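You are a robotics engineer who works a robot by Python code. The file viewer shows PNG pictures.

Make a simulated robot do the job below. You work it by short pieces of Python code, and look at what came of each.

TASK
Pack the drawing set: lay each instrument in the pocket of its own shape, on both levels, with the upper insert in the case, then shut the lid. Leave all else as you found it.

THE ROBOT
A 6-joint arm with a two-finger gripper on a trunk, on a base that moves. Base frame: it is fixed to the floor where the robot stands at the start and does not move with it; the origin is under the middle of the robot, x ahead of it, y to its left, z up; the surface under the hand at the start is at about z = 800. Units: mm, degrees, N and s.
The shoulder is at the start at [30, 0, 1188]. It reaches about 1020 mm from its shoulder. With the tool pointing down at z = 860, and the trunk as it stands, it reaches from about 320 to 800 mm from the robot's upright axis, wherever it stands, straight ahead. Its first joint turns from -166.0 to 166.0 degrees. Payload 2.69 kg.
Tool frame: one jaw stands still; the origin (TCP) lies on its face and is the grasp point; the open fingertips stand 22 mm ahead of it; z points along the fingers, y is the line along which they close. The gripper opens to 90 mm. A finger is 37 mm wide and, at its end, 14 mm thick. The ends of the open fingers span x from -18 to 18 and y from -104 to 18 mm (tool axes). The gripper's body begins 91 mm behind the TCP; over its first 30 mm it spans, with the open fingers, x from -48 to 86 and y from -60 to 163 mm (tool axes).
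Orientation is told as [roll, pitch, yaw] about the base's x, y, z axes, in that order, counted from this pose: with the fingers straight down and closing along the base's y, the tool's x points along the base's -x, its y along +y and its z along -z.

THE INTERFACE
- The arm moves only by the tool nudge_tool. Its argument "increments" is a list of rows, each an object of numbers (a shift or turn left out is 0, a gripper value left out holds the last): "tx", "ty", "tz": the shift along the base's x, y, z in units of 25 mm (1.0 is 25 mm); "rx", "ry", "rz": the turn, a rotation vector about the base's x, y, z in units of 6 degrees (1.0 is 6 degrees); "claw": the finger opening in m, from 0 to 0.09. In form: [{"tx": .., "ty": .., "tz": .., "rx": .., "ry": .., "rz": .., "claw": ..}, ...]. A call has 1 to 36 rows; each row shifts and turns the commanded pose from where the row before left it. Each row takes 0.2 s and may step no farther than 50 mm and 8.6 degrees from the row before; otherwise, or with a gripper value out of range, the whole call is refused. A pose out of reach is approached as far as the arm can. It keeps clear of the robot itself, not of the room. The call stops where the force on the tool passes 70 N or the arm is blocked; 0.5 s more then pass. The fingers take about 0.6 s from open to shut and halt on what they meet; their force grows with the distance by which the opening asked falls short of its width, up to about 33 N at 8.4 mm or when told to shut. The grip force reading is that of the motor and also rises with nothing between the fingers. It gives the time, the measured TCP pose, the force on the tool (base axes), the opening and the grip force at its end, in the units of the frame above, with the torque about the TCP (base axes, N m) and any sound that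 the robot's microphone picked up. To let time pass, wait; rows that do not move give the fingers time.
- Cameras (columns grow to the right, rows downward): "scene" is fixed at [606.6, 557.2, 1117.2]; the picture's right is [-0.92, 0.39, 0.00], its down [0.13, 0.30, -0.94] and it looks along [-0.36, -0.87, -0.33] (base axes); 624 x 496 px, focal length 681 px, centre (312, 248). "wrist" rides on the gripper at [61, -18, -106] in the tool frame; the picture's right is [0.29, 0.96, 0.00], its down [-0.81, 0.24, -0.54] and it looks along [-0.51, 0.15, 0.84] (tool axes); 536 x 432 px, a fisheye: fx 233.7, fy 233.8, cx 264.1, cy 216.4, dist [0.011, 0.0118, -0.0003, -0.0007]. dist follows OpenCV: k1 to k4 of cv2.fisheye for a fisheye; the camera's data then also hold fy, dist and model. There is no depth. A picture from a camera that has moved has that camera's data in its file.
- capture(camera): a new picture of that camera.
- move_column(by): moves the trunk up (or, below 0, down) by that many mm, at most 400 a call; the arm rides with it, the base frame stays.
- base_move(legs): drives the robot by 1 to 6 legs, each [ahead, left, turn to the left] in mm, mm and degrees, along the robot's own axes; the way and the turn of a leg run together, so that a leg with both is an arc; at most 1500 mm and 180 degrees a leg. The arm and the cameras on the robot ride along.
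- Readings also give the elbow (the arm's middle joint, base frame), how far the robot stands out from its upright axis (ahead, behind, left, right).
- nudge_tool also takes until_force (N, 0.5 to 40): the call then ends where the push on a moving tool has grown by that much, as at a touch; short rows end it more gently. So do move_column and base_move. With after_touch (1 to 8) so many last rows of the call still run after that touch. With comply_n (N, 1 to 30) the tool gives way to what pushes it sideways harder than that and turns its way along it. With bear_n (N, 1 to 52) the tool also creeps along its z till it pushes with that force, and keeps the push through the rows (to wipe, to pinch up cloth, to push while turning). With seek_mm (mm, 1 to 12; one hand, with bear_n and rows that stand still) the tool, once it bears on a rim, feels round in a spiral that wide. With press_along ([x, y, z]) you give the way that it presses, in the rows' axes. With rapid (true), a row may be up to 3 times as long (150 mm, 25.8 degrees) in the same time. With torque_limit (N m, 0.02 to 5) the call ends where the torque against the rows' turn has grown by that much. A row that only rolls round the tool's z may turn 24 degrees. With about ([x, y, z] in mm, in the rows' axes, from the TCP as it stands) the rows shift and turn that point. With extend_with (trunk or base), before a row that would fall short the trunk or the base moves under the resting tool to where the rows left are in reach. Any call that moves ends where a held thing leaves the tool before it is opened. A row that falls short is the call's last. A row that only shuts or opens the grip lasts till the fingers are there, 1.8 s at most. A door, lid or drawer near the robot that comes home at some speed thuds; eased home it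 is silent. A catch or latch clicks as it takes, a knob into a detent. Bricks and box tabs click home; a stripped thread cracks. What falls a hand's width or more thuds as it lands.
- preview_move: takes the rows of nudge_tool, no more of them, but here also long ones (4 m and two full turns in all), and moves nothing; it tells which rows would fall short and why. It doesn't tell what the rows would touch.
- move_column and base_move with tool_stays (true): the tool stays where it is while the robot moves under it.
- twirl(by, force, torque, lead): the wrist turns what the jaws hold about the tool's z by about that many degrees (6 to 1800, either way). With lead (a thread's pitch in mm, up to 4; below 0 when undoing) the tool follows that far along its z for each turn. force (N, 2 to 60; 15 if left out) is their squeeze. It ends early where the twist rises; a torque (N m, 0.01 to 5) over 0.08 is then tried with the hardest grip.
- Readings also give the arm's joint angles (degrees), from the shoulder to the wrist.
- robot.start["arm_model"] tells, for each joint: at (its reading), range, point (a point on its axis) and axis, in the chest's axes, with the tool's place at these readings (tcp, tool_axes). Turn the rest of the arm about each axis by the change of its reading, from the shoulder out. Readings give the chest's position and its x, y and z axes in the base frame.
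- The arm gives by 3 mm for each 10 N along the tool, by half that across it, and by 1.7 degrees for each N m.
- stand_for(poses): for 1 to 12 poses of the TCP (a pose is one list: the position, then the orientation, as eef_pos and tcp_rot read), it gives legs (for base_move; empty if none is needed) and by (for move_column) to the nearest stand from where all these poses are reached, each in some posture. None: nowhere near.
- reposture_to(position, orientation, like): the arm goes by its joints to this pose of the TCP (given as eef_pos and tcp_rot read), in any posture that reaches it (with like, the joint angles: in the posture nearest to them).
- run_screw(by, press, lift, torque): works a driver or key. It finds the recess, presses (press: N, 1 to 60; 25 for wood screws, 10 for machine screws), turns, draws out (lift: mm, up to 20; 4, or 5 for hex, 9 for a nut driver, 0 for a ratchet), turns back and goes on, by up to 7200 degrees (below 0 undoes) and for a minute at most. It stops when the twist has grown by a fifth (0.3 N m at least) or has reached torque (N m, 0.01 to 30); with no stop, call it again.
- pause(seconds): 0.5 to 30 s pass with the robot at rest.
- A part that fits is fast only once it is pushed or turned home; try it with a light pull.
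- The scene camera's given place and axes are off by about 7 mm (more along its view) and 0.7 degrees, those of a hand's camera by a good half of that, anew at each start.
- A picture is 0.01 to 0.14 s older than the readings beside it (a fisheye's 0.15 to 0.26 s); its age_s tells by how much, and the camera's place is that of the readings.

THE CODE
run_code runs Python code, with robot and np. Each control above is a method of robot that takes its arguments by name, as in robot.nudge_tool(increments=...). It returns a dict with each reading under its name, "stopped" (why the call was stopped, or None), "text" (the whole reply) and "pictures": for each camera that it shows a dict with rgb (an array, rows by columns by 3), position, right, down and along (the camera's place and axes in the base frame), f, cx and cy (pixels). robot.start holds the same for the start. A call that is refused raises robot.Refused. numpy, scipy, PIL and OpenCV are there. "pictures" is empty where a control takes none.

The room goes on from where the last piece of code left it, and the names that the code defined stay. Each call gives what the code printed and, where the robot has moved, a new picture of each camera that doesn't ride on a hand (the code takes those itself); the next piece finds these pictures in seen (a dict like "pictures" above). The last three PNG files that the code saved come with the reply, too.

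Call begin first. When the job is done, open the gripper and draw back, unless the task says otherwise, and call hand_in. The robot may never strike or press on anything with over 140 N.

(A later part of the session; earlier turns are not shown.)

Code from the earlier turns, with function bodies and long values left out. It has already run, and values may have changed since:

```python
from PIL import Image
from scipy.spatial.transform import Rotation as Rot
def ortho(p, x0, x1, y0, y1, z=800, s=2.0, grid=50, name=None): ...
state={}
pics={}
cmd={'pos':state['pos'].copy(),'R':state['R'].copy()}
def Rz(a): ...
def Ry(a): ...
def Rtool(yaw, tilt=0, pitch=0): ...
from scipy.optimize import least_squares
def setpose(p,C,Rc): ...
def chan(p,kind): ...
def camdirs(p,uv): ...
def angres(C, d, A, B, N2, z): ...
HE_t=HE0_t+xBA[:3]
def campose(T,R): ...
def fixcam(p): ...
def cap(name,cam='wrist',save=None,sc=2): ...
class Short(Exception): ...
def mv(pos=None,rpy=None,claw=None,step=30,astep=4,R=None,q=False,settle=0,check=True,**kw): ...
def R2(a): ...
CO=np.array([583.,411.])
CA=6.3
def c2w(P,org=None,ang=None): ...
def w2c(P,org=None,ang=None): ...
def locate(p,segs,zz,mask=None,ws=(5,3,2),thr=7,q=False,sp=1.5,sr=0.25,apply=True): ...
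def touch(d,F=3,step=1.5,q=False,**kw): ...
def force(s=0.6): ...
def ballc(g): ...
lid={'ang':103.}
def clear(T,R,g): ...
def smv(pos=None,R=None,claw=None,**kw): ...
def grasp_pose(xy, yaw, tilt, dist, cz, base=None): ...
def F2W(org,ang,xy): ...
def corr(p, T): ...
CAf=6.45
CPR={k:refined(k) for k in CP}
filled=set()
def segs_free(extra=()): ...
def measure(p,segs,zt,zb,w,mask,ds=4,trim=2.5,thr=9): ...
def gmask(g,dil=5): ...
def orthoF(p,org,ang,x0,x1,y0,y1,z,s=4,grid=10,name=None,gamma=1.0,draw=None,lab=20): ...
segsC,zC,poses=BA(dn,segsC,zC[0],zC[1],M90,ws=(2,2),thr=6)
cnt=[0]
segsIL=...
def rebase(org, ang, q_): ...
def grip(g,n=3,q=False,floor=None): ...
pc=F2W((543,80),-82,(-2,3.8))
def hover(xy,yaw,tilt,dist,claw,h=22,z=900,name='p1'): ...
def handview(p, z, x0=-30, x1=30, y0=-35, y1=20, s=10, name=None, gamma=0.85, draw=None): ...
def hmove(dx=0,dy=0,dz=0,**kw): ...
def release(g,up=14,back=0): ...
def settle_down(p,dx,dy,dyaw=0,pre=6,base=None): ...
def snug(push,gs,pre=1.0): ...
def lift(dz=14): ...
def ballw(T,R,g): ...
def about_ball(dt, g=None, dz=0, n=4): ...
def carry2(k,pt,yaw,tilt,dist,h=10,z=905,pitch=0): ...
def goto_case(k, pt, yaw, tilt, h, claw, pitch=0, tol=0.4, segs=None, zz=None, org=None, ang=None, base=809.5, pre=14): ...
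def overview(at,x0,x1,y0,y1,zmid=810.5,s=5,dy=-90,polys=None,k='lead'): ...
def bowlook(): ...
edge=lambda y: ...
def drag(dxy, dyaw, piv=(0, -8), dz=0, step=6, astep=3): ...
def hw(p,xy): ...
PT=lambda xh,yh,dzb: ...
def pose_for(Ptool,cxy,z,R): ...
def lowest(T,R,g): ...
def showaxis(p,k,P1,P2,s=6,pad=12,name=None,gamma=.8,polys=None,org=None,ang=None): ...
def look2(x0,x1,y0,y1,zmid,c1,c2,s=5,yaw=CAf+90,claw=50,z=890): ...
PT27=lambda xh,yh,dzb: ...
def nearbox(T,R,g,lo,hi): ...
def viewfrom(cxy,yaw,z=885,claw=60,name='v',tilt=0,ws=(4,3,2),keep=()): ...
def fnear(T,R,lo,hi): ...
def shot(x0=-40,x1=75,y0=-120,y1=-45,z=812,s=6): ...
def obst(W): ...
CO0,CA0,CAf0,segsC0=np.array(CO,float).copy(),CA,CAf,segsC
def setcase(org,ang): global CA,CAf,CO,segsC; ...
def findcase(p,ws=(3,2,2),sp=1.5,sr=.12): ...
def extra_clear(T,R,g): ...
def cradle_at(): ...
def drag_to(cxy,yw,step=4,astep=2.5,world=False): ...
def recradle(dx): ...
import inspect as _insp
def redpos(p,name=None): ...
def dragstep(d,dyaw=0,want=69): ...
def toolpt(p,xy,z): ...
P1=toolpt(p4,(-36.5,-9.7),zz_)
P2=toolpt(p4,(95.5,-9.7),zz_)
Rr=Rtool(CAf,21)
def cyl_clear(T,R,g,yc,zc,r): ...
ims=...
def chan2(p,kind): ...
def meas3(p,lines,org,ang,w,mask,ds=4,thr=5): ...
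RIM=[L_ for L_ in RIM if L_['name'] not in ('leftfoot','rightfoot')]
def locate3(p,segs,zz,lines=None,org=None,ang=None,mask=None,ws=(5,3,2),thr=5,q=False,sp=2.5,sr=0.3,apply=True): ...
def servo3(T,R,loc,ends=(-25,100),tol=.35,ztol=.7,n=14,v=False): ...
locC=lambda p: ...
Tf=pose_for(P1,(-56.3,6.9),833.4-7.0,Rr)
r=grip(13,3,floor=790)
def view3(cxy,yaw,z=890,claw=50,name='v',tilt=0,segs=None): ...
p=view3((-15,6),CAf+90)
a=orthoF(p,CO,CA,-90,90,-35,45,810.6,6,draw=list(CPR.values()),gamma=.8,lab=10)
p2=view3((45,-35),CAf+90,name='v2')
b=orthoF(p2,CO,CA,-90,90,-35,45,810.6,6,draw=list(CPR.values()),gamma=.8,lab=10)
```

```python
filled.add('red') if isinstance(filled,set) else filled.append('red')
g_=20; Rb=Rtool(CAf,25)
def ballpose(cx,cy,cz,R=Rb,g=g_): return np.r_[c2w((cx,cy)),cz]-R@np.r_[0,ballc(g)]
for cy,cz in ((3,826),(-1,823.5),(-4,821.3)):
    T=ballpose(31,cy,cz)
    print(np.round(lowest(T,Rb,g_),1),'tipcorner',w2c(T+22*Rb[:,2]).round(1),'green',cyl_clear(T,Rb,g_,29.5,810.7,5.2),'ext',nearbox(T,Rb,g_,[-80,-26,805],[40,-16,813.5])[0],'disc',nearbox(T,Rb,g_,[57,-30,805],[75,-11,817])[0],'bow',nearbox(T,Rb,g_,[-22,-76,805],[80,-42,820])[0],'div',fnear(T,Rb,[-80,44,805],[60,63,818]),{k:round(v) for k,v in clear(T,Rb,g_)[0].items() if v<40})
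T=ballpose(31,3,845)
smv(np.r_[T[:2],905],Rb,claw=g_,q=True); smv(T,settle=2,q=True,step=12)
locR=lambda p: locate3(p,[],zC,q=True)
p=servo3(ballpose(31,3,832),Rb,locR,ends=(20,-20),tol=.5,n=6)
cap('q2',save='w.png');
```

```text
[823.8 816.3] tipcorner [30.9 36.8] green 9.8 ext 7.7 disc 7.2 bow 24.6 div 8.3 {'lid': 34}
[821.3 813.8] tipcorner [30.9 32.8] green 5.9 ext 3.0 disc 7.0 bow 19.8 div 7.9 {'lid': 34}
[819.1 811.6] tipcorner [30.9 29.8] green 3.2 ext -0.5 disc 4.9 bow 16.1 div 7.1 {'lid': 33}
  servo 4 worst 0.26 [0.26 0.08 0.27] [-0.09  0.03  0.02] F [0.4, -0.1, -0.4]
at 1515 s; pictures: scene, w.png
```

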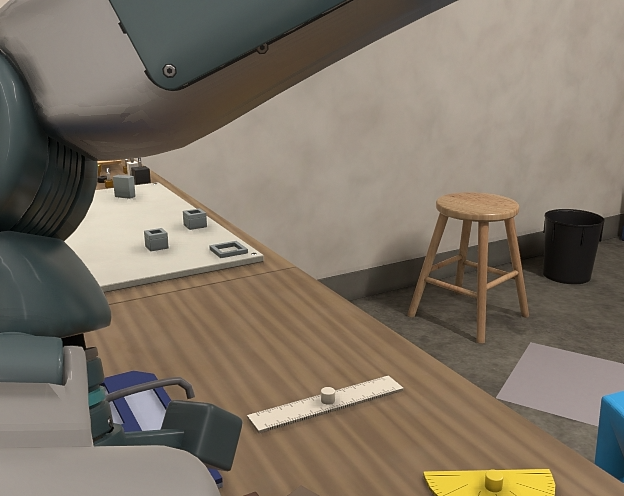

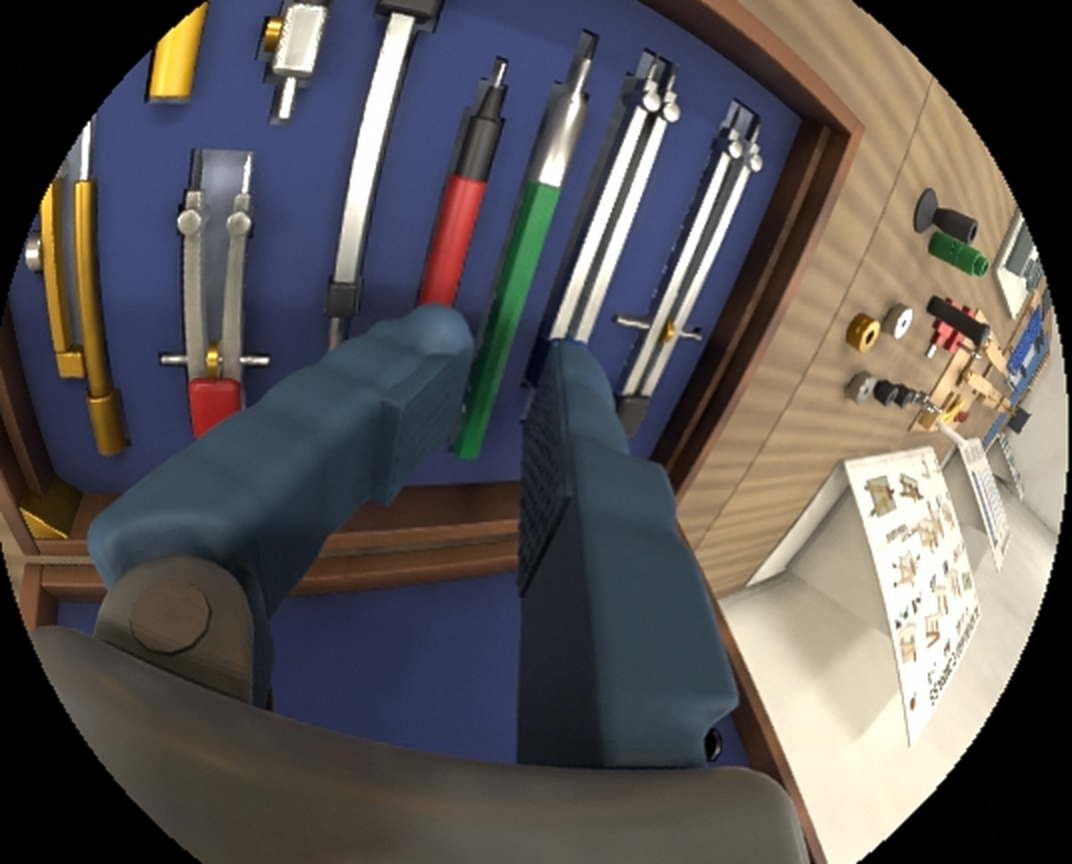

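```python
def ballpos(p,g=g_): B=ballw(p['tcp'],p['R'],g); return np.r_[w2c(B),B[2]].round(1)
touch([0,0,-8],2.5,1.0); p=cap('q3'); locR(p); print(ballpos(p),force()[0])
for d in ([-2,-.9],[-2,-1.2],[-1.5,-1.0]):
    hmove(dy=d[0],dz=d[1],step=1); p=cap('q3'); locR(p); F=force(.5)[0]; print(ballpos(p),F)
    if F[2]>6: break
hmove(dz=10,step=3,settle=0); mv(cmd['pos']+[0,0,45],q=True)
p=view3((45,4),CAf+90)
a=orthoF(p,CO,CA,-90,90,-35,45,810.6,6,draw=list(CPR.values()),gamma=.8,lab=10,name='o.png')
```

```text
touch [619.7, 396.9, 844.3] [24.9, 0.0, 6.1] F [0.0, 0.7, 1.5] gap 19.7 stopped stopped in row 8: the force on the tool 
[ 31.3   2.4 824.8] [-0.2  0.8  1.5]
[ 31.5   0.7 824.9] [-0.4  0.3  2.8]
[ 31.8  -1.1 824.6] [-0.9  1.   3.7]
[ 31.9  -1.6 824.1] [-1.4  1.2  4.9]
loc n 0 {'front': 54, 'left': 17, 'right': 0, 'back': 25, 'backfoot': 42} inl 119 med 0.11 dv [ 4.2   1.65 -2.8  -0.37  1.6   0.56] sd [0.86 0.83 0.69] TCP [614.9  433.95 886.  ]
at 1529 s; pictures: scene, o.png
```

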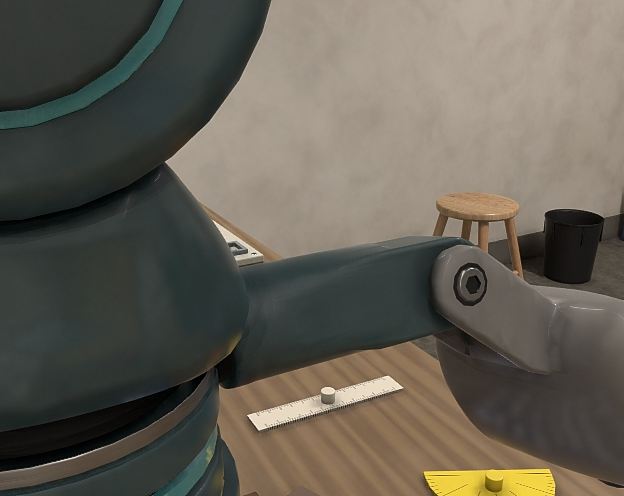

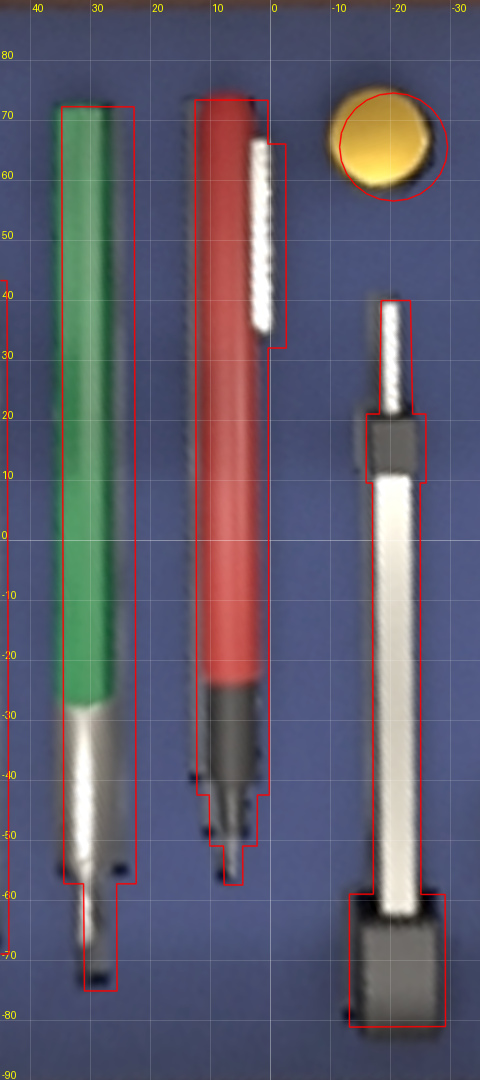

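```python
import re
src=_insp.getsource(locate3).replace("o.append(233.7*np.sum(m*(D3@Rc.T),1)/.6)","o.append(233.7*np.sum(m*(D3@Rc.T),1)/.6)").replace("sp=2.5,sr=0.3","sp=2.0,sr=0.1")
exec(src)
pa=view3((20,4),CAf+90,z=875,name='v'); pb=view3((20,-70),CAf+90,z=875,name='v2'); pc=view3((20,75),CAf-90,z=875,name='v3')
ims=[orthoF(q,CO,CA,20,85,-12,20,810.6,12,draw=list(CPR.values()),gamma=.8,lab=10,grid=5) for q in (pa,pb,pc)]
Image.fromarray(np.hstack(ims)).save('o.png')
for q in (pa,pb,pc): print(w2c(q['position']).round(1),round(q['position'][2]-810.6,1))
```

```text
loc n 0 {'front': 51, 'left': 18, 'right': 0, 'back': 22, 'backfoot': 25} inl 115 med 0.08 dv [ 1.13 -1.11 -0.    0.01  0.01  0.22] sd [0.19 0.29 0.13] TCP [586.63 429.69 870.9 ]
loc n 0 {'front': 42, 'left': 27, 'right': 22, 'back': 23, 'backfoot': 23} inl 131 med 0.14 dv [ 0.56 -1.84 -1.34  0.08  0.05  0.36] sd [0.25 0.2  0.1 ] TCP [595.16 355.86 872.96]
Traceback (most recent call last):
  File "code231", line 4, in <module>
    pa=view3((20,4),CAf+90,z=875,name='v'); pb=view3((20,-70),CAf+90,z=875,name='v2'); pc=view3((20,75),CAf-90,z=875,name='v3')
                                                                                          ~~~~~^^^^^^^^^^^^^^^^^^^^^^^^^^^^^^^^
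  File "code228", line 5, in view3
    T=np.array([xy[0]-cc[0],xy[1]-cc[1],z]); smv(T,R,claw=claw,settle=2,q=True)
                                             ~~~^^^^^^^^^^^^^^^^^^^^^^^^^^^^^^^
  File "code29", line 44, in smv
    if (b and min(b.values())<8) or (f and min(f.values())<3): raise Short('clearance %s %s'%(b,f))
                                                               ^^^^^^^^^^^^^^^^^^^^^^^^^^^^^^^^^^^^
Short: clearance {'lid': -10.8} {}
at 1531 s; pictures: scene
```

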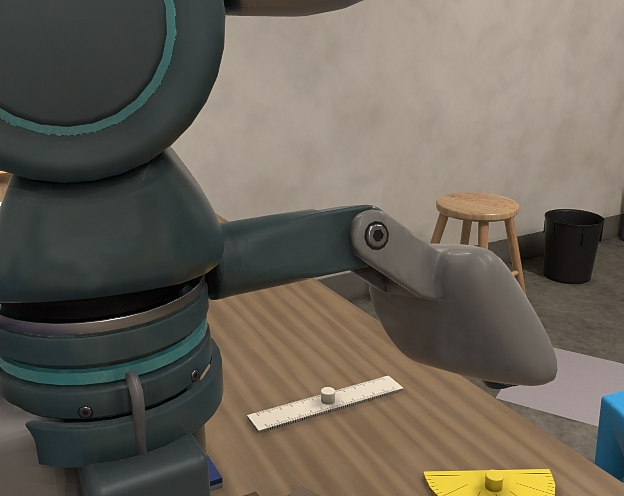

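```python
pa,pb=pics['v'],pics['v2']
ims=[orthoF(q,CO,CA,20,85,-12,20,810.6,14,draw=list(CPR.values()),gamma=.8,lab=10,grid=5) for q in (pa,pb)]
Image.fromarray(np.hstack(ims)).save('o.png')
for q in (pa,pb): print(w2c(q['position']).round(1),round(q['position'][2]-810.6,1))
```

```text
[20.7  2.3] 166.1
[ 21.9 -72.3] 167.9
at 1531 s; pictures: o.png
```

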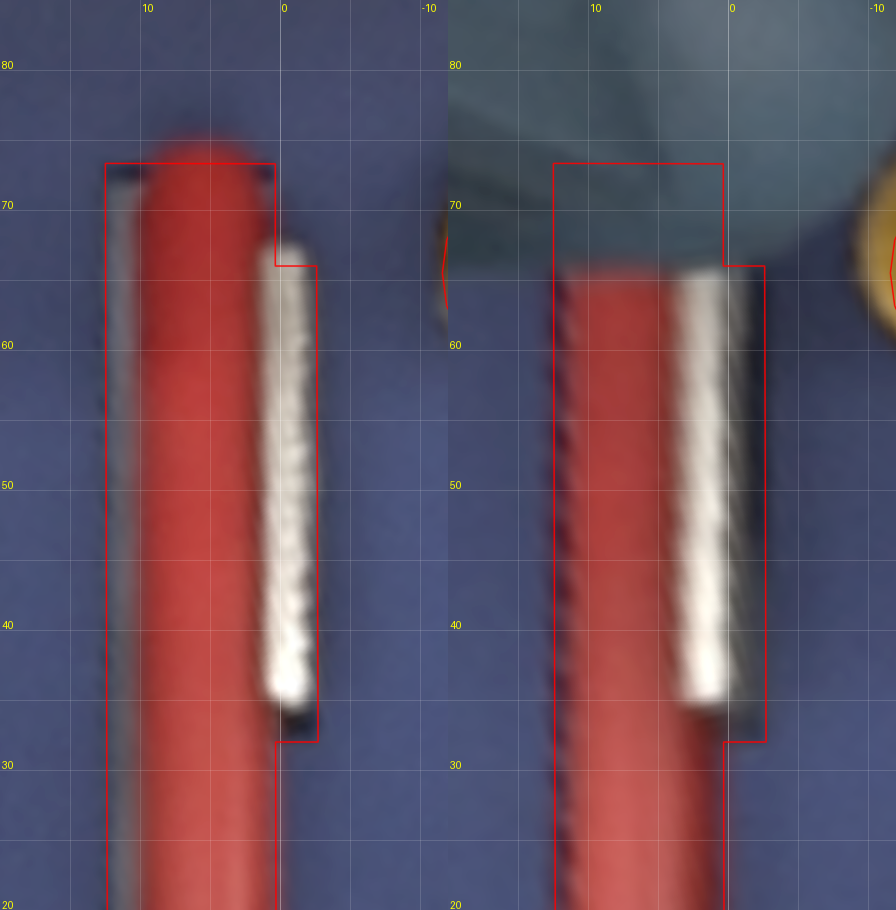

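```python
for tl,g in ((25,20),(21,22),(18,28),(15,35),(13,45)):
    R=Rtool(CAf,tl)
    for cx in (31,35):
        T=ballpose(cx,-5,821.2,R,g)
        print(tl,g,cx,np.round(lowest(T,R,g),1),'tip',w2c(T+22*R[:,2]).round(1),'green',cyl_clear(T,R,g,29.5,810.7,5.2),'extblock',nearbox(T,R,g,[-80,-26,805],[21,-16,813.5])[0],'exttip',nearbox(T,R,g,[21,-24,805],[40,-18,812])[0],'disc',nearbox(T,R,g,[58,-29,805],[74,-12,817])[0],'div',fnear(T,R,[-80,44,805],[60,63,816.5]))
```

```text
25 20 31 [819.  811.5] tip [30.9 28.8] green 3.1 extblock -0.7 exttip 0.9 disc 5.7 div 8.7
25 20 35 [819.  811.5] tip [34.9 28.8] green 3.1 extblock -0.7 exttip 0.9 disc 3.0 div 8.7
21 22 31 [817.5 811.5] tip [30.9 30.4] green 1.7 extblock 0.3 exttip 1.8 disc 5.8 div 6.1
21 22 35 [817.5 811.5] tip [34.9 30.4] green 1.7 extblock 0.3 exttip 1.8 disc 3.1 div 6.1
18 28 31 [818.  811.5] tip [30.9 35.7] green 4.3 extblock 1.4 exttip 2.9 disc 5.8 div 4.0
18 28 35 [818.  811.5] tip [34.9 35.7] green 4.3 extblock 1.4 exttip 2.9 disc 3.1 div 4.0
15 35 31 [818.2 811.6] tip [30.9 42.1] green 9.4 extblock 3.1 exttip 4.6 disc 5.7 div 2.5
15 35 35 [818.2 811.6] tip [34.9 42.1] green 9.4 extblock 3.1 exttip 4.6 disc 3.0 div 2.5
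13 45 31 [818.5 811.6] tip [30.9 51.8] green 18.3 extblock 3.7 exttip 6.2 disc 5.7 div 2.0
13 45 35 [818.5 811.6] tip [34.9 51.8] green 18.3 extblock 3.7 exttip 6.2 disc 2.9 div 2.0
at 1531 s; pictures: none, as the robot has not moved
```

```python
g_=28; Rb=Rtool(CAf,18)
T=ballpose(33,0,845,Rb,g_)
mv(np.r_[cmd['pos'][:2],905],q=True); smv(np.r_[T[:2],905],Rb,claw=g_,q=True); smv(T,settle=2,q=True,step=12)
p=servo3(ballpose(33,0,830,Rb,g_),Rb,locR,ends=(20,-20),tol=.5,n=6)
touch([0,0,-8],2.5,1.0); p=cap('q3'); locR(p); print(ballpos(p,g_),force()[0])
for i in range(6):
    B=ballpos(p,g_); F=force(.5)[0]
    if B[1]<-4.6 and B[2]<821.9: break
    hmove(dy=-1.5 if B[1]>-4.3 else 0,dz=-1.0 if F[2]<3.5 else 0,step=1); p=cap('q3'); locR(p); F=force(.5)[0]; print(ballpos(p,g_),F)
    if F[2]>6.5: break
hmove(dz=10,step=3,settle=0); mv(cmd['pos']+[0,0,45],q=True)
pa=view3((20,4),CAf+90,z=875,name='v'); pb=view3((5,-70),CAf+90,z=875,name='v2')
ims=[orthoF(q,CO,CA,20,85,-12,20,810.6,14,draw=list(CPR.values()),gamma=.8,lab=10,grid=5) for q in (pa,pb)]
Image.fromarray(np.hstack(ims)).save('o.png')
```

```text
servo 2 worst 0.17 [ 0.12  0.13 -0.18] [-0.12  0.19  0.21] F [0.2, -0.4, -0.7]
touch [621.1, 404.3, 846.9] [18.0, 0.0, 5.9] F [-1.4, 0.7, 1.8] gap 28.0 stopped stopped in row 7: the force on the tool 
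[ 33.2  -0.3 826.7] [0.5 0.2 1.4]
[ 32.8  -0.2 826.9] [-1.6  1.3  1.4]
[ 33.1  -0.8 826.3] [-0.3  1.5  3.9]
[ 32.9  -3.9 824.6] [-0.1  1.2 -0.1]
[ 33.8  -5.2 823. ] [ 0.4 -0.2  0.4]
[ 33.4  -5.8 822.6] [-0.4 -0.6  0.1]
[ 33.1  -5.6 822. ] [ 0.6 -0.5 -0.3]
loc n 0 {'front': 51, 'left': 19, 'right': 0, 'back': 23, 'backfoot': 24} inl 116 med 0.08 dv [ 1.77 -0.56 -1.38 -0.    0.02  0.42] sd [0.2  0.29 0.14] TCP [588.97 429.04 871.72]
loc n 0 {'front': 36, 'left': 28, 'right': 20, 'back': 23, 'backfoot': 23} inl 126 med 0.13 dv [ 0.56 -0.73 -1.86 -0.07  0.03  0.46] sd [0.21 0.18 0.1 ] TCP [581.06 351.07 869.44]
at 1561 s; pictures: scene, o.png
```

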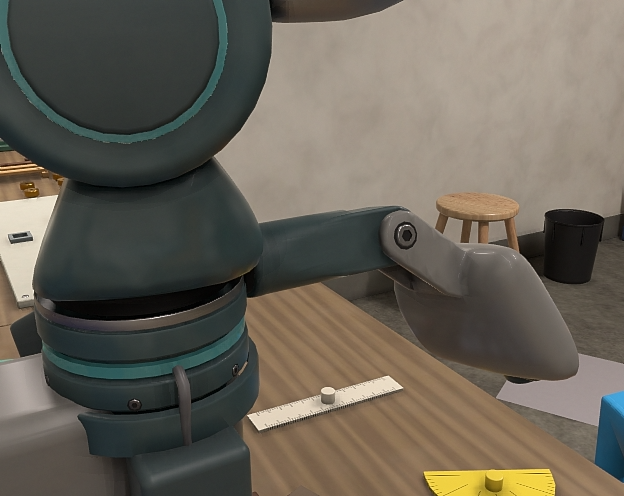

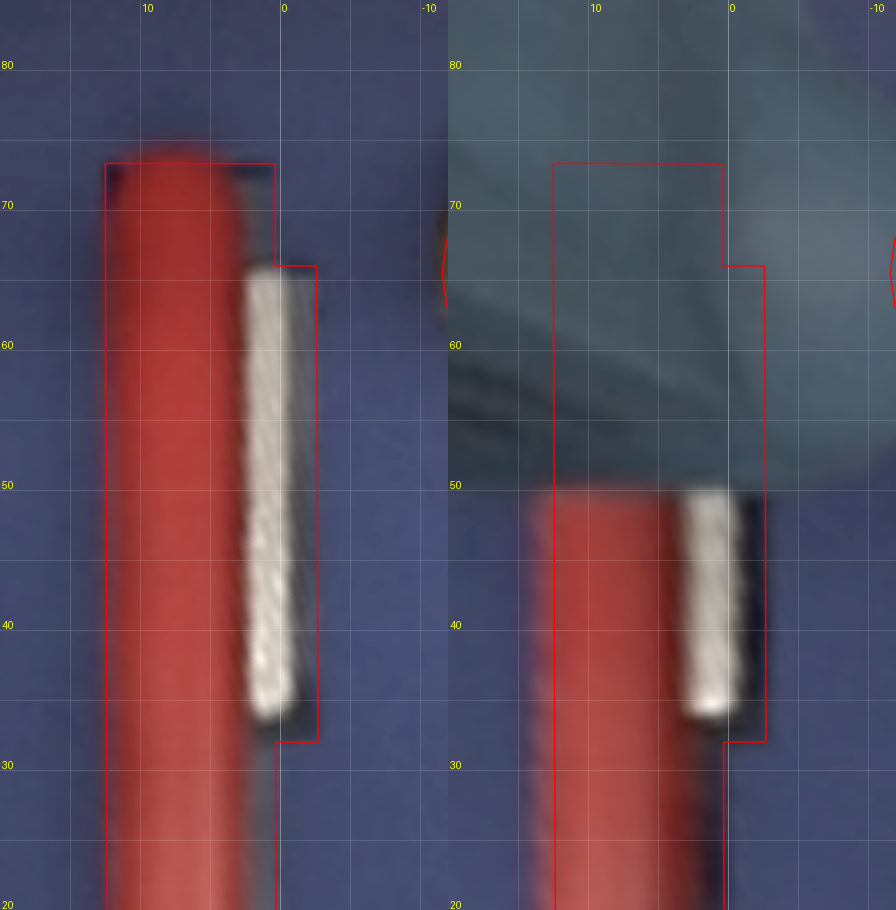

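```python
mv(np.r_[cmd['pos'][:2],895],q=True)
pa=view3((-25,85),CAf,z=872,name='v',claw=10); pb=view3((-25,-85),CAf,z=872,name='v2',claw=10)
ims=[orthoF(q,CO,CA,-80,85,-6,42,810.6,7,draw=list(CPR.values()),gamma=.8,lab=10,grid=5) for q in (pa,pb)]
Image.fromarray(np.hstack(ims)).save('o.png')
for q in (pa,pb): print(w2c(q['position']).round(1),round(q['position'][2]-810.6,1))
```

```text
loc n 0 {'front': 0, 'left': 28, 'right': 3, 'back': 25, 'backfoot': 25} inl 80 med 0.08 dv [ 1.22  0.48 -0.83 -0.01 -0.02  0.1 ] sd [0.46 0.24 0.51] TCP [618.72 472.98 867.77]
loc n 0 {'front': 35, 'left': 40, 'right': 26, 'back': 29, 'backfoot': 26} inl 152 med 0.09 dv [ 1.2  -3.21 -0.98 -0.03 -0.    0.03] sd [0.18 0.17 0.2 ] TCP [637.4  301.19 869.42]
[-25.   84.7] 162.9
[-24.3 -88.3] 164.6
at 1569 s; pictures: scene, o.png
```

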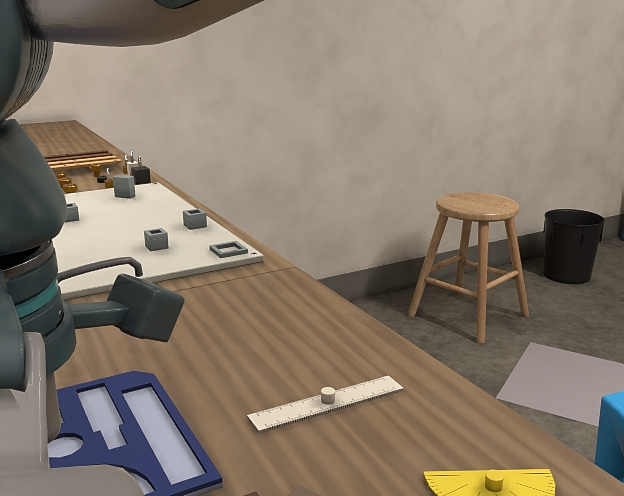

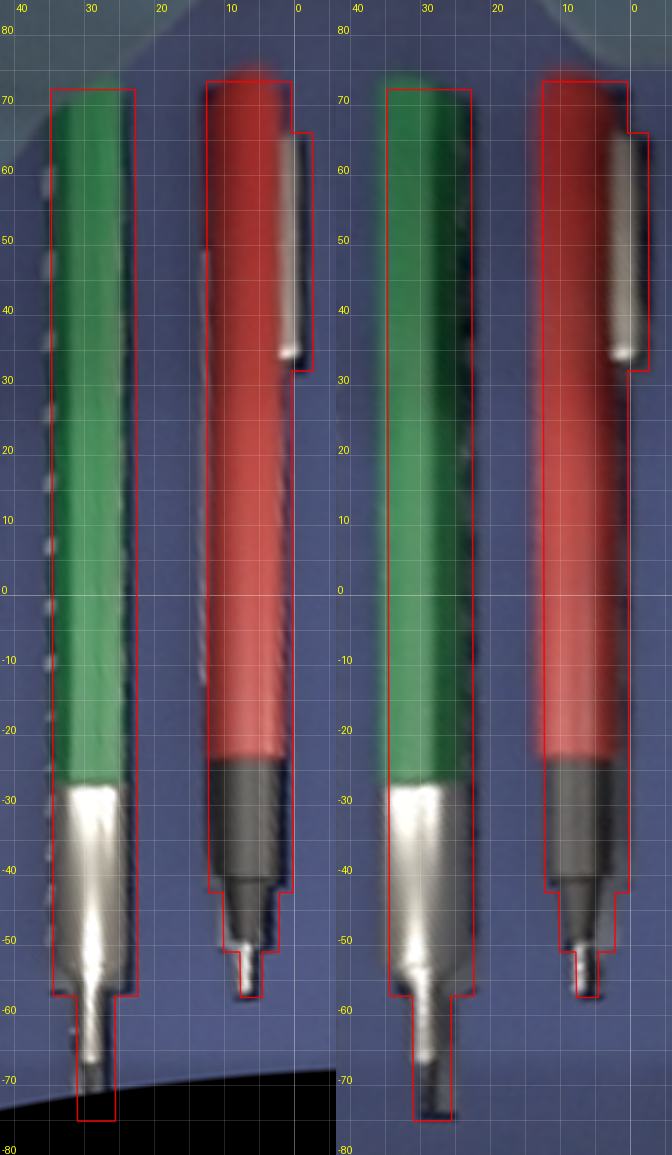

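```python
def findcase3(p,org=None,ang=None,ws=(8,5,3,2),lines=None,setit=True):
    org=CO if org is None else org; ang=CA if ang is None else ang
    q_=dict(p); q_['tcp']=p.get('tcp0',p['tcp']).copy(); q_['R']=p.get('R0',p['R']).copy(); q_.pop('tcp0',None); q_.pop('R0',None); fixcam(q_)
    locate3(q_,[],zC,lines=lines,org=org,ang=ang,ws=ws,sp=5,sr=.4)
    o,a=rebase(org,ang,q_)
    if setit: setcase(o,a)
    print('case',o.round(1),round(a,2),'moved',(R2(-CA0)@(o-CO0)).round(1)); return o,a
mv(np.r_[cmd['pos'][:2],900],q=True)
R=Rtool(CA+.25,3); T=np.r_[c2w((18,-162)),845]
smv(np.r_[T[:2],900],R,claw=0,q=True); smv(T+[0,0,22],settle=2,q=True)
p=cap('c0',save='w.png'); locate3(p,[],zC)
print(fnear(T,R,[-99.5,-136.5,800],[97.5,140,831]),clear(T,R,0))
orthoF(p,CO,CA,-60,120,-240,-90,805,4,gamma=.8,lab=20,name='o.png');
```

```text
loc n 0 {'front': 44, 'left': 0, 'right': 26, 'back': 44, 'backfoot': 44} inl 153 med 0.07 dv [ 0.2  -2.37 -2.7  -0.03 -0.    0.21] sd [0.24 0.15 0.3 ] TCP [628.2  200.73 861.9 ]
5.6 ({'lid': np.float64(55.42104000439244), 'front': np.float64(110.63644273027273), 'back': np.float64(105.99954285307517), 'left': np.float64(177.14552016903485), 'right': np.float64(103.34476048278248), 'wall': np.float64(232.74163393254696), 'table': np.float64(130.03456977134), 'poster': np.float64(429.2635742777491)}, {'lid': np.float64(62.81225378307249), 'front': np.float64(90.59763304331021), 'back': np.float64(53.38202187266382), 'left': np.float64(270.5485748098934), 'right': np.float64(5.608130907652566), 'wall': np.float64(268.9124307448667), 'table': np.float64(23.43015023539931), 'poster': np.float64(567.9289191199031)})
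at 1573 s; pictures: scene, w.png, o.png
```

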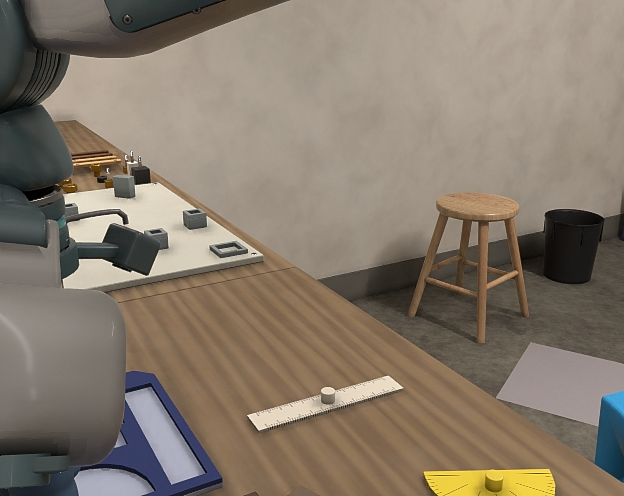

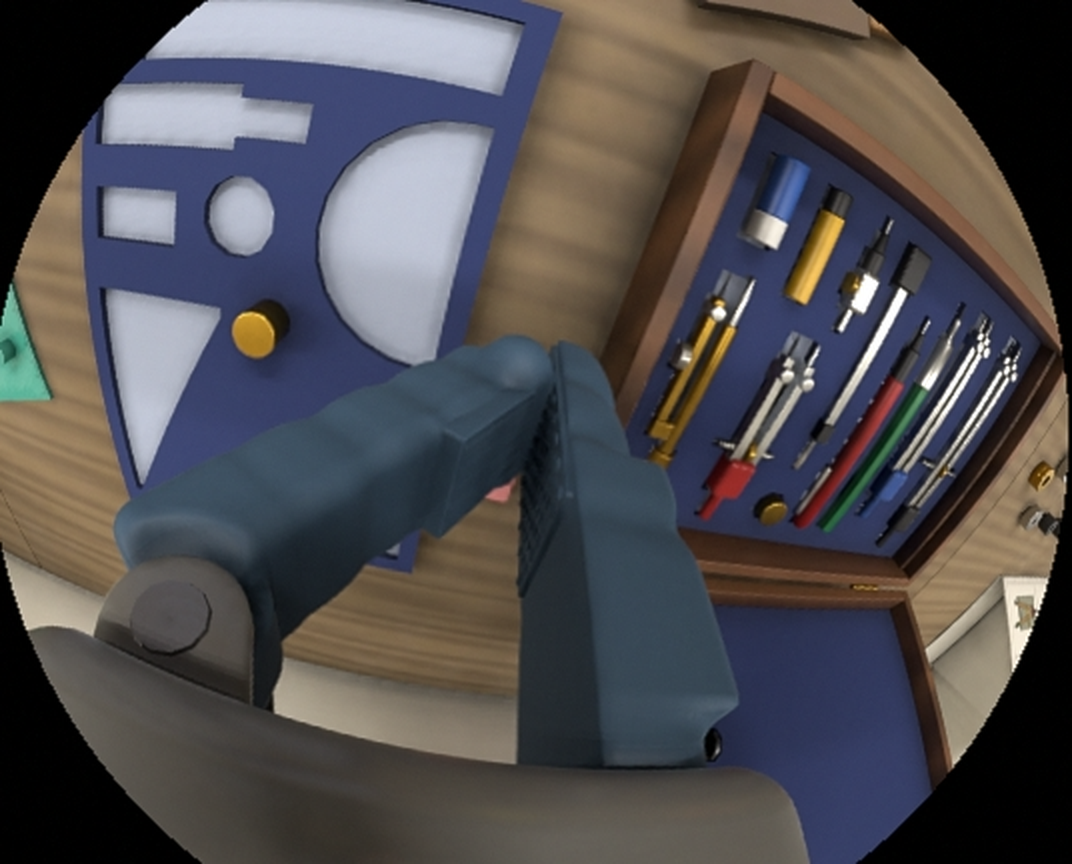

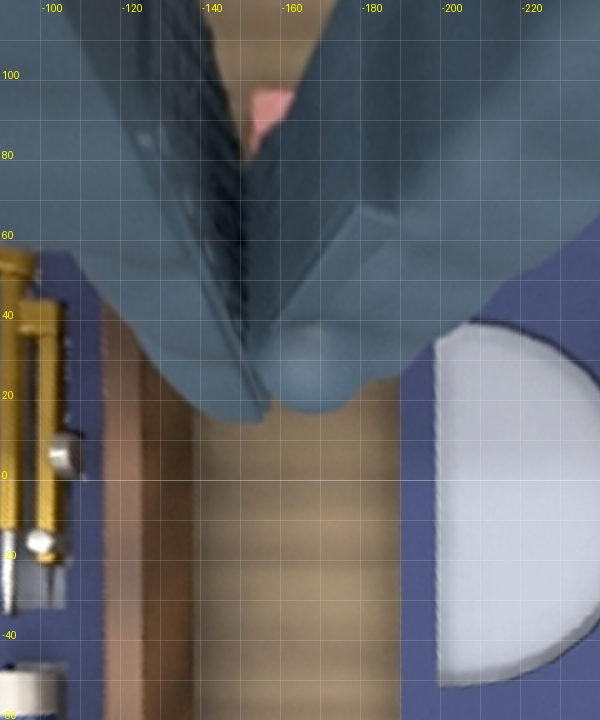

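```python
mv(corr(p,np.r_[T[:2],841]),step=6,settle=1)
uyv=np.r_[R2(CA0+.3)@[0,1],0]
r=touch(uyv*14,3,1.5)
r=touch(uyv*21,20,1.5); print(force()[0])
p=cap('c1',save='w.png'); o,a=findcase3(p,org=CO+uyv[:2]*19)
```

```text
t 1574.1 pos [625.2, 209.7, 842.9] rot [3.3, -0.4, 6.1] err [-0.9 -1.6 -3.2] [ 0.3 -0.4 -0.1] F [0.5, -0.8, -0.3] gap 0.0 grip 24.0 J [3.3, 70.0, -26.7] stopped None 
touch [625.4, 217.0, 843.5] [3.3, -0.4, 6.1] F [0.4, 0.2, -0.9] gap 0.0 stopped stopped in row 8: the force on the tool 
touch [622.8, 235.2, 845.4] [2.9, -0.5, 6.0] F [1.1, -7.5, 1.5] gap 0.0 stopped 
[ 0.7 -8.2  2.1]
loc n 0 {'front': 34, 'left': 0, 'right': 22, 'back': 41, 'backfoot': 40} inl 129 med 0.1 dv [ 1.97 -2.41 -1.75  0.02 -0.03  0.68] sd [0.48 0.22 0.42] TCP [624.77 232.69 843.65]
case [590. 387.] 5.29 moved [  4.3 -24.7]
at 1580 s; pictures: scene, w.png
```

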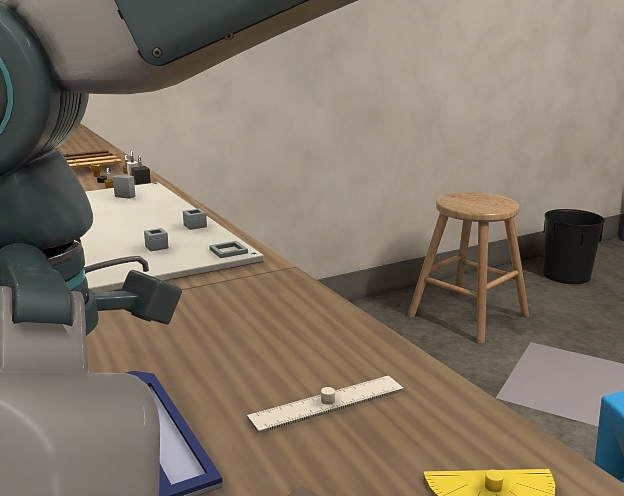

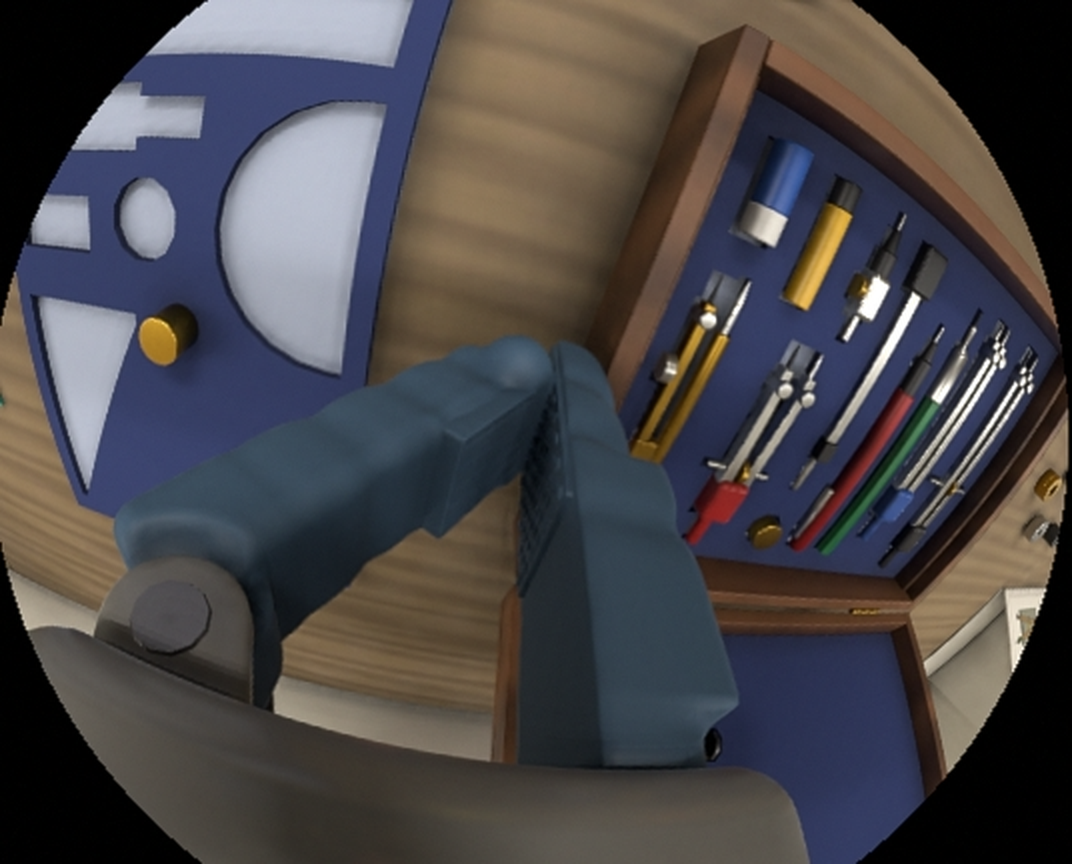

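```python
mv(cmd['pos']-uyv*4,q=True,step=2,check=False)
mv(cmd['pos']+np.r_[R2(CA0)@[5,0],0],R=Rz(1.0)@cmd['R'],q=True,step=3,check=False,settle=1)
r=touch(uyv*27+np.r_[R2(CA0)@[-3,0],0],20,1.5); print(force()[0])
mv(cmd['pos']-uyv*6,q=True,step=2,check=False); mv(cmd['pos']+[0,0,50],q=True)
R=Rtool(CAf,0); smv(np.r_[c2w((10,10),CO0,CA0),890],R,claw=60,settle=2,q=True)
p=cap('c1',save='w.png'); o,a=findcase3(p,org=CO+uyv[:2]*23,ang=5.9)
locate3(p,[],zC); orthoF(p,CO,CA,-105,105,-140,145,810.5,3.5,draw=list(CPR.values()),gamma=.8,lab=20,name='o.png');
```

```text
touch [623.0, 261.1, 844.5] [3.0, -0.2, 6.9] F [0.5, -6.9, 2.6] gap 0.0 stopped 
[ 1.3 -6.7 -0.1]
loc n 0 {'front': 61, 'left': 41, 'right': 25, 'back': 24, 'backfoot': 26} inl 171 med 0.08 dv [ 0.74 -1.56 -1.02  0.16  0.04  1.23] sd [0.16 0.6  0.09] TCP [592.64 419.34 888.48]
case [586.4 411.5] 4.67 moved [3.5 0.1]
loc n 0 {'front': 61, 'left': 41, 'right': 26, 'back': 24, 'backfoot': 25} inl 172 med 0.08 dv [-0.02  0.29 -1.03  0.06  0.04  0.01] sd [0.13 0.37 0.09] TCP [591.88 421.19 888.47]
at 1591 s; pictures: scene, w.png, o.png
```

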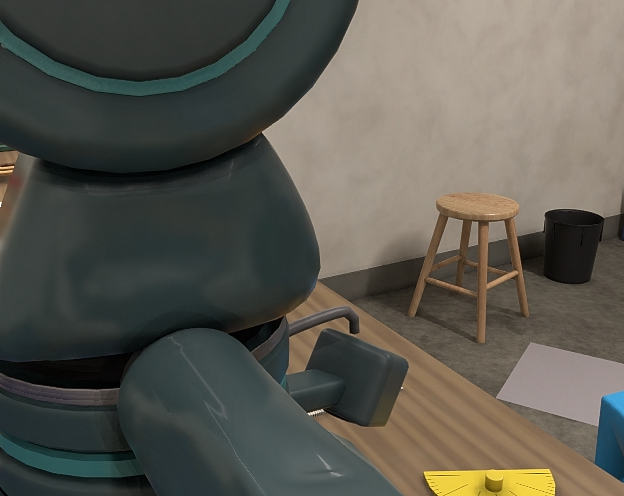

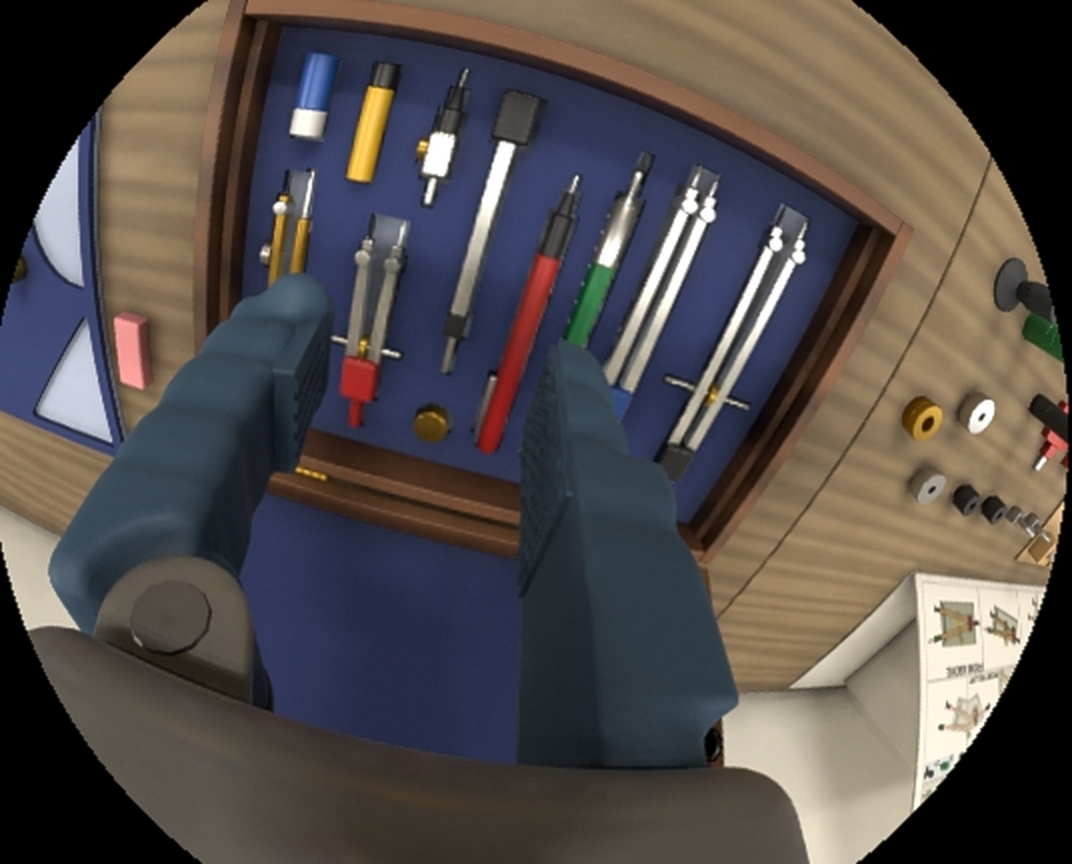

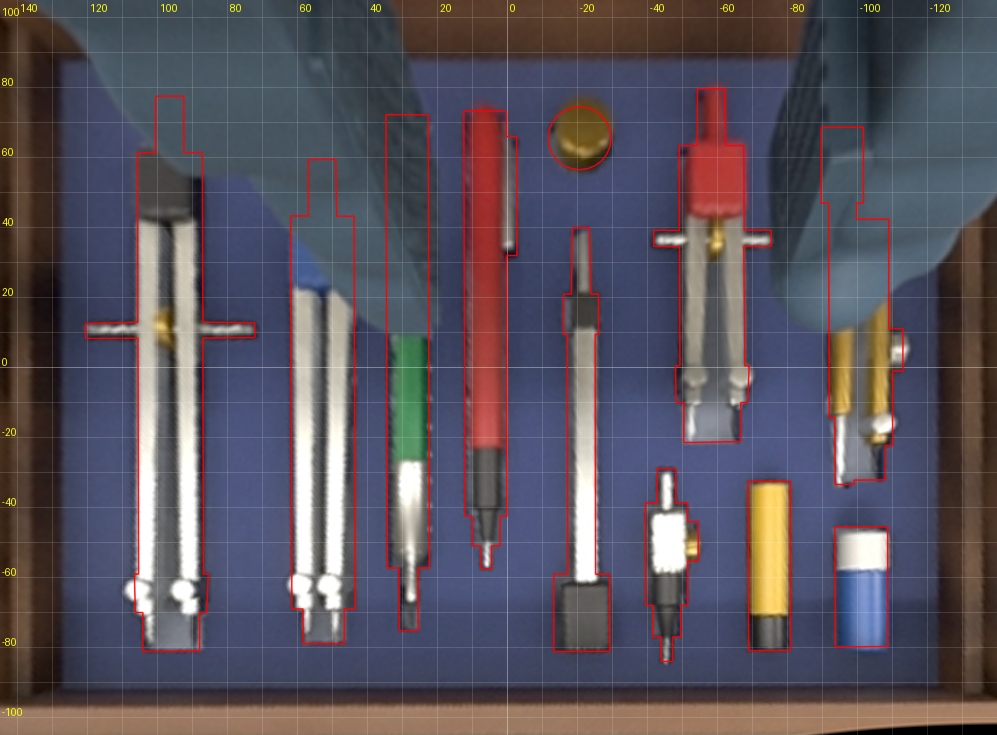

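```python
import json
print(json.dumps(robot.start['arm_model'],indent=0).replace('\n',' '))
print(robot.start['text'])
print(state['r']['text'])
```

```text
{ "at": [ 40.37, 26.44, 0.0, 119.79, 0.03, 33.69, -40.41 ], "range": [ [ -164.0, 164.0 ], [ -84.0, 118.0 ], [ 0.0, 0.0 ], [ 2.0, 147.0 ], [ -164.0, 164.0 ], [ -115.0, 115.0 ], [ -172.0, 172.0 ] ], "point": [ [ 27.7, 1.6, -172.4 ], [ 27.4, 1.9, 0.7 ], [ 68.4, -33.1, 109.8 ], [ 191.2, -137.5, 346.9 ], [ 267.1, -202.1, 269.5 ], [ 375.4, -294.1, 58.3 ], [ 375.6, -294.2, -11.7 ] ], "axis": [ [ 0.0022, -0.0016, -1.0 ], [ 0.6477, 0.7619, 0.0002 ], [ 0.0, 0.0, 0.0 ], [ 0.6477, 0.7619, 0.0002 ], [ 0.4253, -0.3614, -0.8298 ], [ 0.6481, 0.7615, 0.0006 ], [ 0.0035, -0.0022, -1.0 ] ], "slides": [ false, false, false, false, false, false, false ], "tcp": [ 376.2, -294.6, -179.7 ], "tool_axes": [ [ -1.0, -0.0001, -0.0035 ], [ -0.0001, 1.0, -0.0022 ], [ 0.0035, -0.0022, -1.0 ] ] }
t: 0.0
eef_pos: [380.6, -297.6, 1004.0]
tcp_rot: [0.1, 0.1, 0.0]
ft_force: [-0.4, -0.3, -0.3]
torque: [-0.01, -0.01, -0.03]
finger_gap: 89.7
grasp_force: 0.0
joint angles: [40.4, 26.4, 0.0, 119.8, 0.0, 33.7, -40.4]
elbow: [196.3, -140.4, 1534.4]
trunk travel left (down, up): [-257.0, 283.0]
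robot x, y, heading: [4.9, -2.1, -0.2]
stands out: [444.0, 270.0, 270.0, 405.0]
chest position: [2.5, -1.4, 1187.1]
chest axes: [[1.0, 0.0, -0.0022], [0.0, 1.0, 0.0016], [0.0022, -0.0016, 1.0]]
t: 1591.2
eef_pos: [591.9, 420.9, 889.5]
tcp_rot: [0.1, -0.2, 5.6]
ft_force: [-0.3, 0.1, -0.1]
mean force: [0.11, 0.36, -0.39]
torque: [0.01, 0.0, 0.01]
finger_gap: 60.0
grasp_force: 0.0
joint angles: [1.0, 35.5, 0.0, 79.8, 0.1, 64.3, -6.5]
elbow: [232.3, 423.7, 1252.8]
joints allow a turn about the tool's z of: [170.0, -160.0]
trunk travel left (down, up): [-15.0, 525.0]
robot x, y, heading: [-66.2, 427.3, 0.3]
stands out: [707.0, 270.0, 270.0, 270.0]
chest position: [-63.3, 428.3, 947.0]
chest axes: [[1.0, 0.0027, -0.0035], [-0.0027, 1.0, 0.0001], [0.0035, -0.0001, 1.0]]
at 1591 s; pictures: none, as the robot has not moved
```

```python
for s_ in segsIL:
    if s_['kind']!='pocket': print(s_['name'],s_['a'].round(1),s_['b'].round(1))
print(lid)
CI=np.array([-1.0,2.4]); AI=CA+0.27
KNf=F2W(c2w(CI),AI,(-12,0))
T,R=grasp_pose(KNf,AI+90,6,11.5,1.5+14,base=828.3); print(T,clear(T,R,28)[0])
LR=[]
for d in ([0,0,0],[-25,30,30],[-10,-35,15]):
    smv(np.r_[cmd['pos'][:2],max(cmd['pos'][2],895)],q=True)
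    smv(T+d+[0,0,20],R,claw=20,q=True); smv(T+d,settle=2,q=True)
    q=cap('L%d'%len(LR),save='w.png' if not LR else None); locate3(q,[],zC); LR.append(q)
```

```text
outer [ 88.7 128.2] [  88.6 -115.6]
outer [  87.7 -115.2] [  73.  -129.9]
outer [  73.3 -129. ] [ -90.  -128.9]
outer [ -88.6 -130.3] [-88.7 128.3]
outer [-88.1 128.9] [ 87.5 129. ]
{'ang': 103.0}
[564.11972366 411.96836155 865.6794817 ] {'lid': np.float64(74.83215677003082), 'front': np.float64(134.18777203168136), 'back': np.float64(122.665757056131), 'left': np.float64(141.63249182220895), 'right': np.float64(129.17822981470476), 'wall': np.float64(227.1931202473496), 'table': np.float64(147.11664376791543), 'poster': np.float64(323.5301272640992)}
loc n 0 {'front': 36, 'left': 18, 'right': 9, 'back': 31, 'backfoot': 33} inl 122 med 0.14 dv [ 0.69  0.4  -0.43 -0.03  0.02  0.3 ] sd [0.19 0.23 0.09] TCP [564.79 412.8  862.67]
loc n 0 {'front': 39, 'left': 11, 'right': 0, 'back': 38, 'backfoot': 42} inl 124 med 0.1 dv [-0.7   0.81  0.43 -0.05  0.04  0.2 ] sd [0.28 0.47 0.21] TCP [538.4  442.71 894.63]
loc n 0 {'front': 27, 'left': 22, 'right': 29, 'back': 32, 'backfoot': 33} inl 133 med 0.13 dv [ 0.52 -0.4  -0.51 -0.03  0.02  0.12] sd [0.2  0.14 0.12] TCP [553.02 378.2  878.49]
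at 1602 s; pictures: scene, w.png
```

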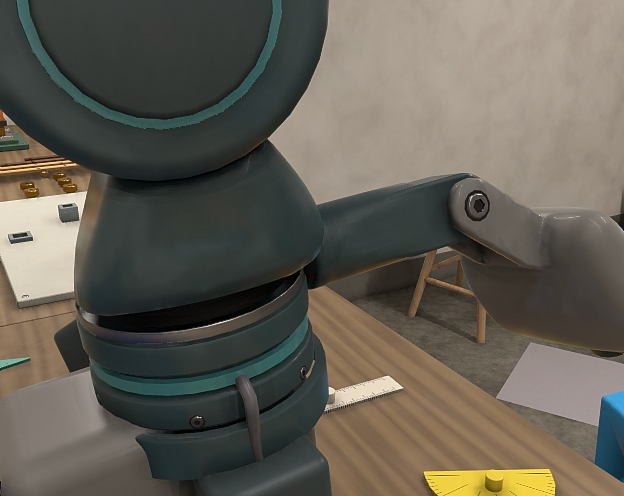

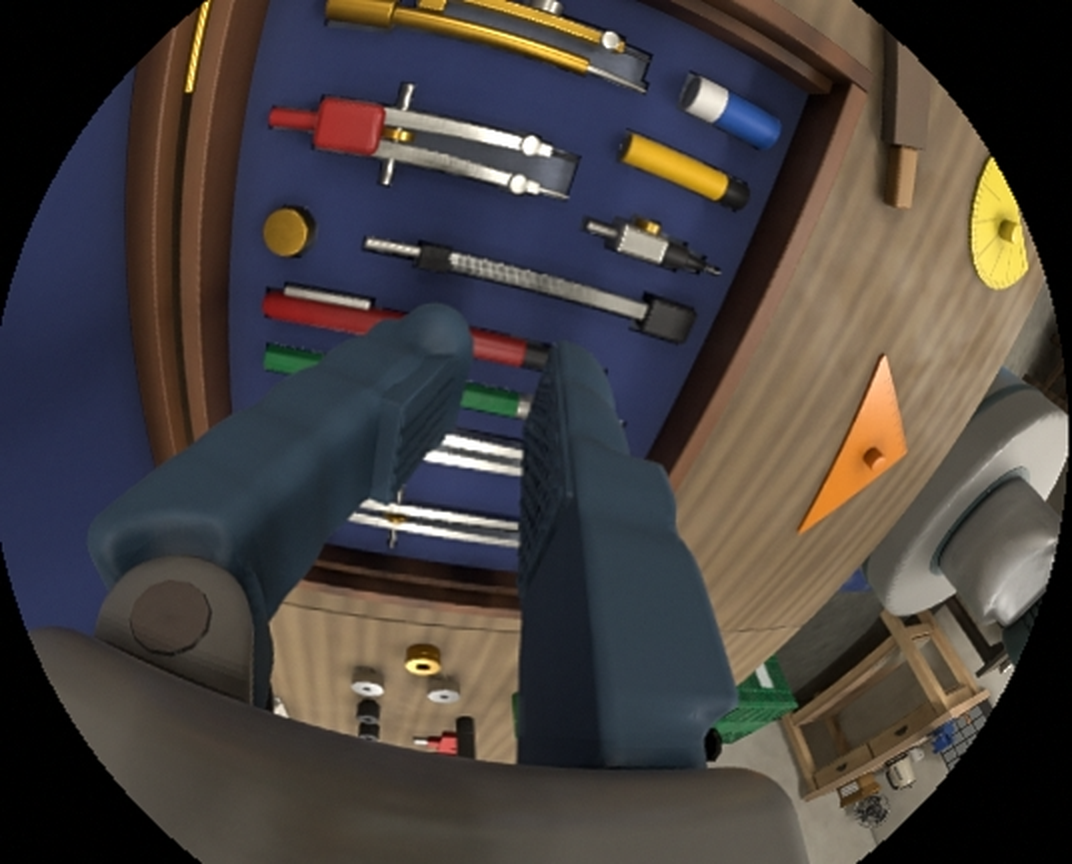

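```python
L0=LR[0]
a=ortho(L0,250,720,150,760,z=803,s=1.6,grid=50,name='o.png')
b=orthoF(L0,CO,CA,80,150,-130,60,842,4,gamma=.8,lab=10,name='o2.png')
```

```text
at 1602 s; pictures: o.png, o2.png
```

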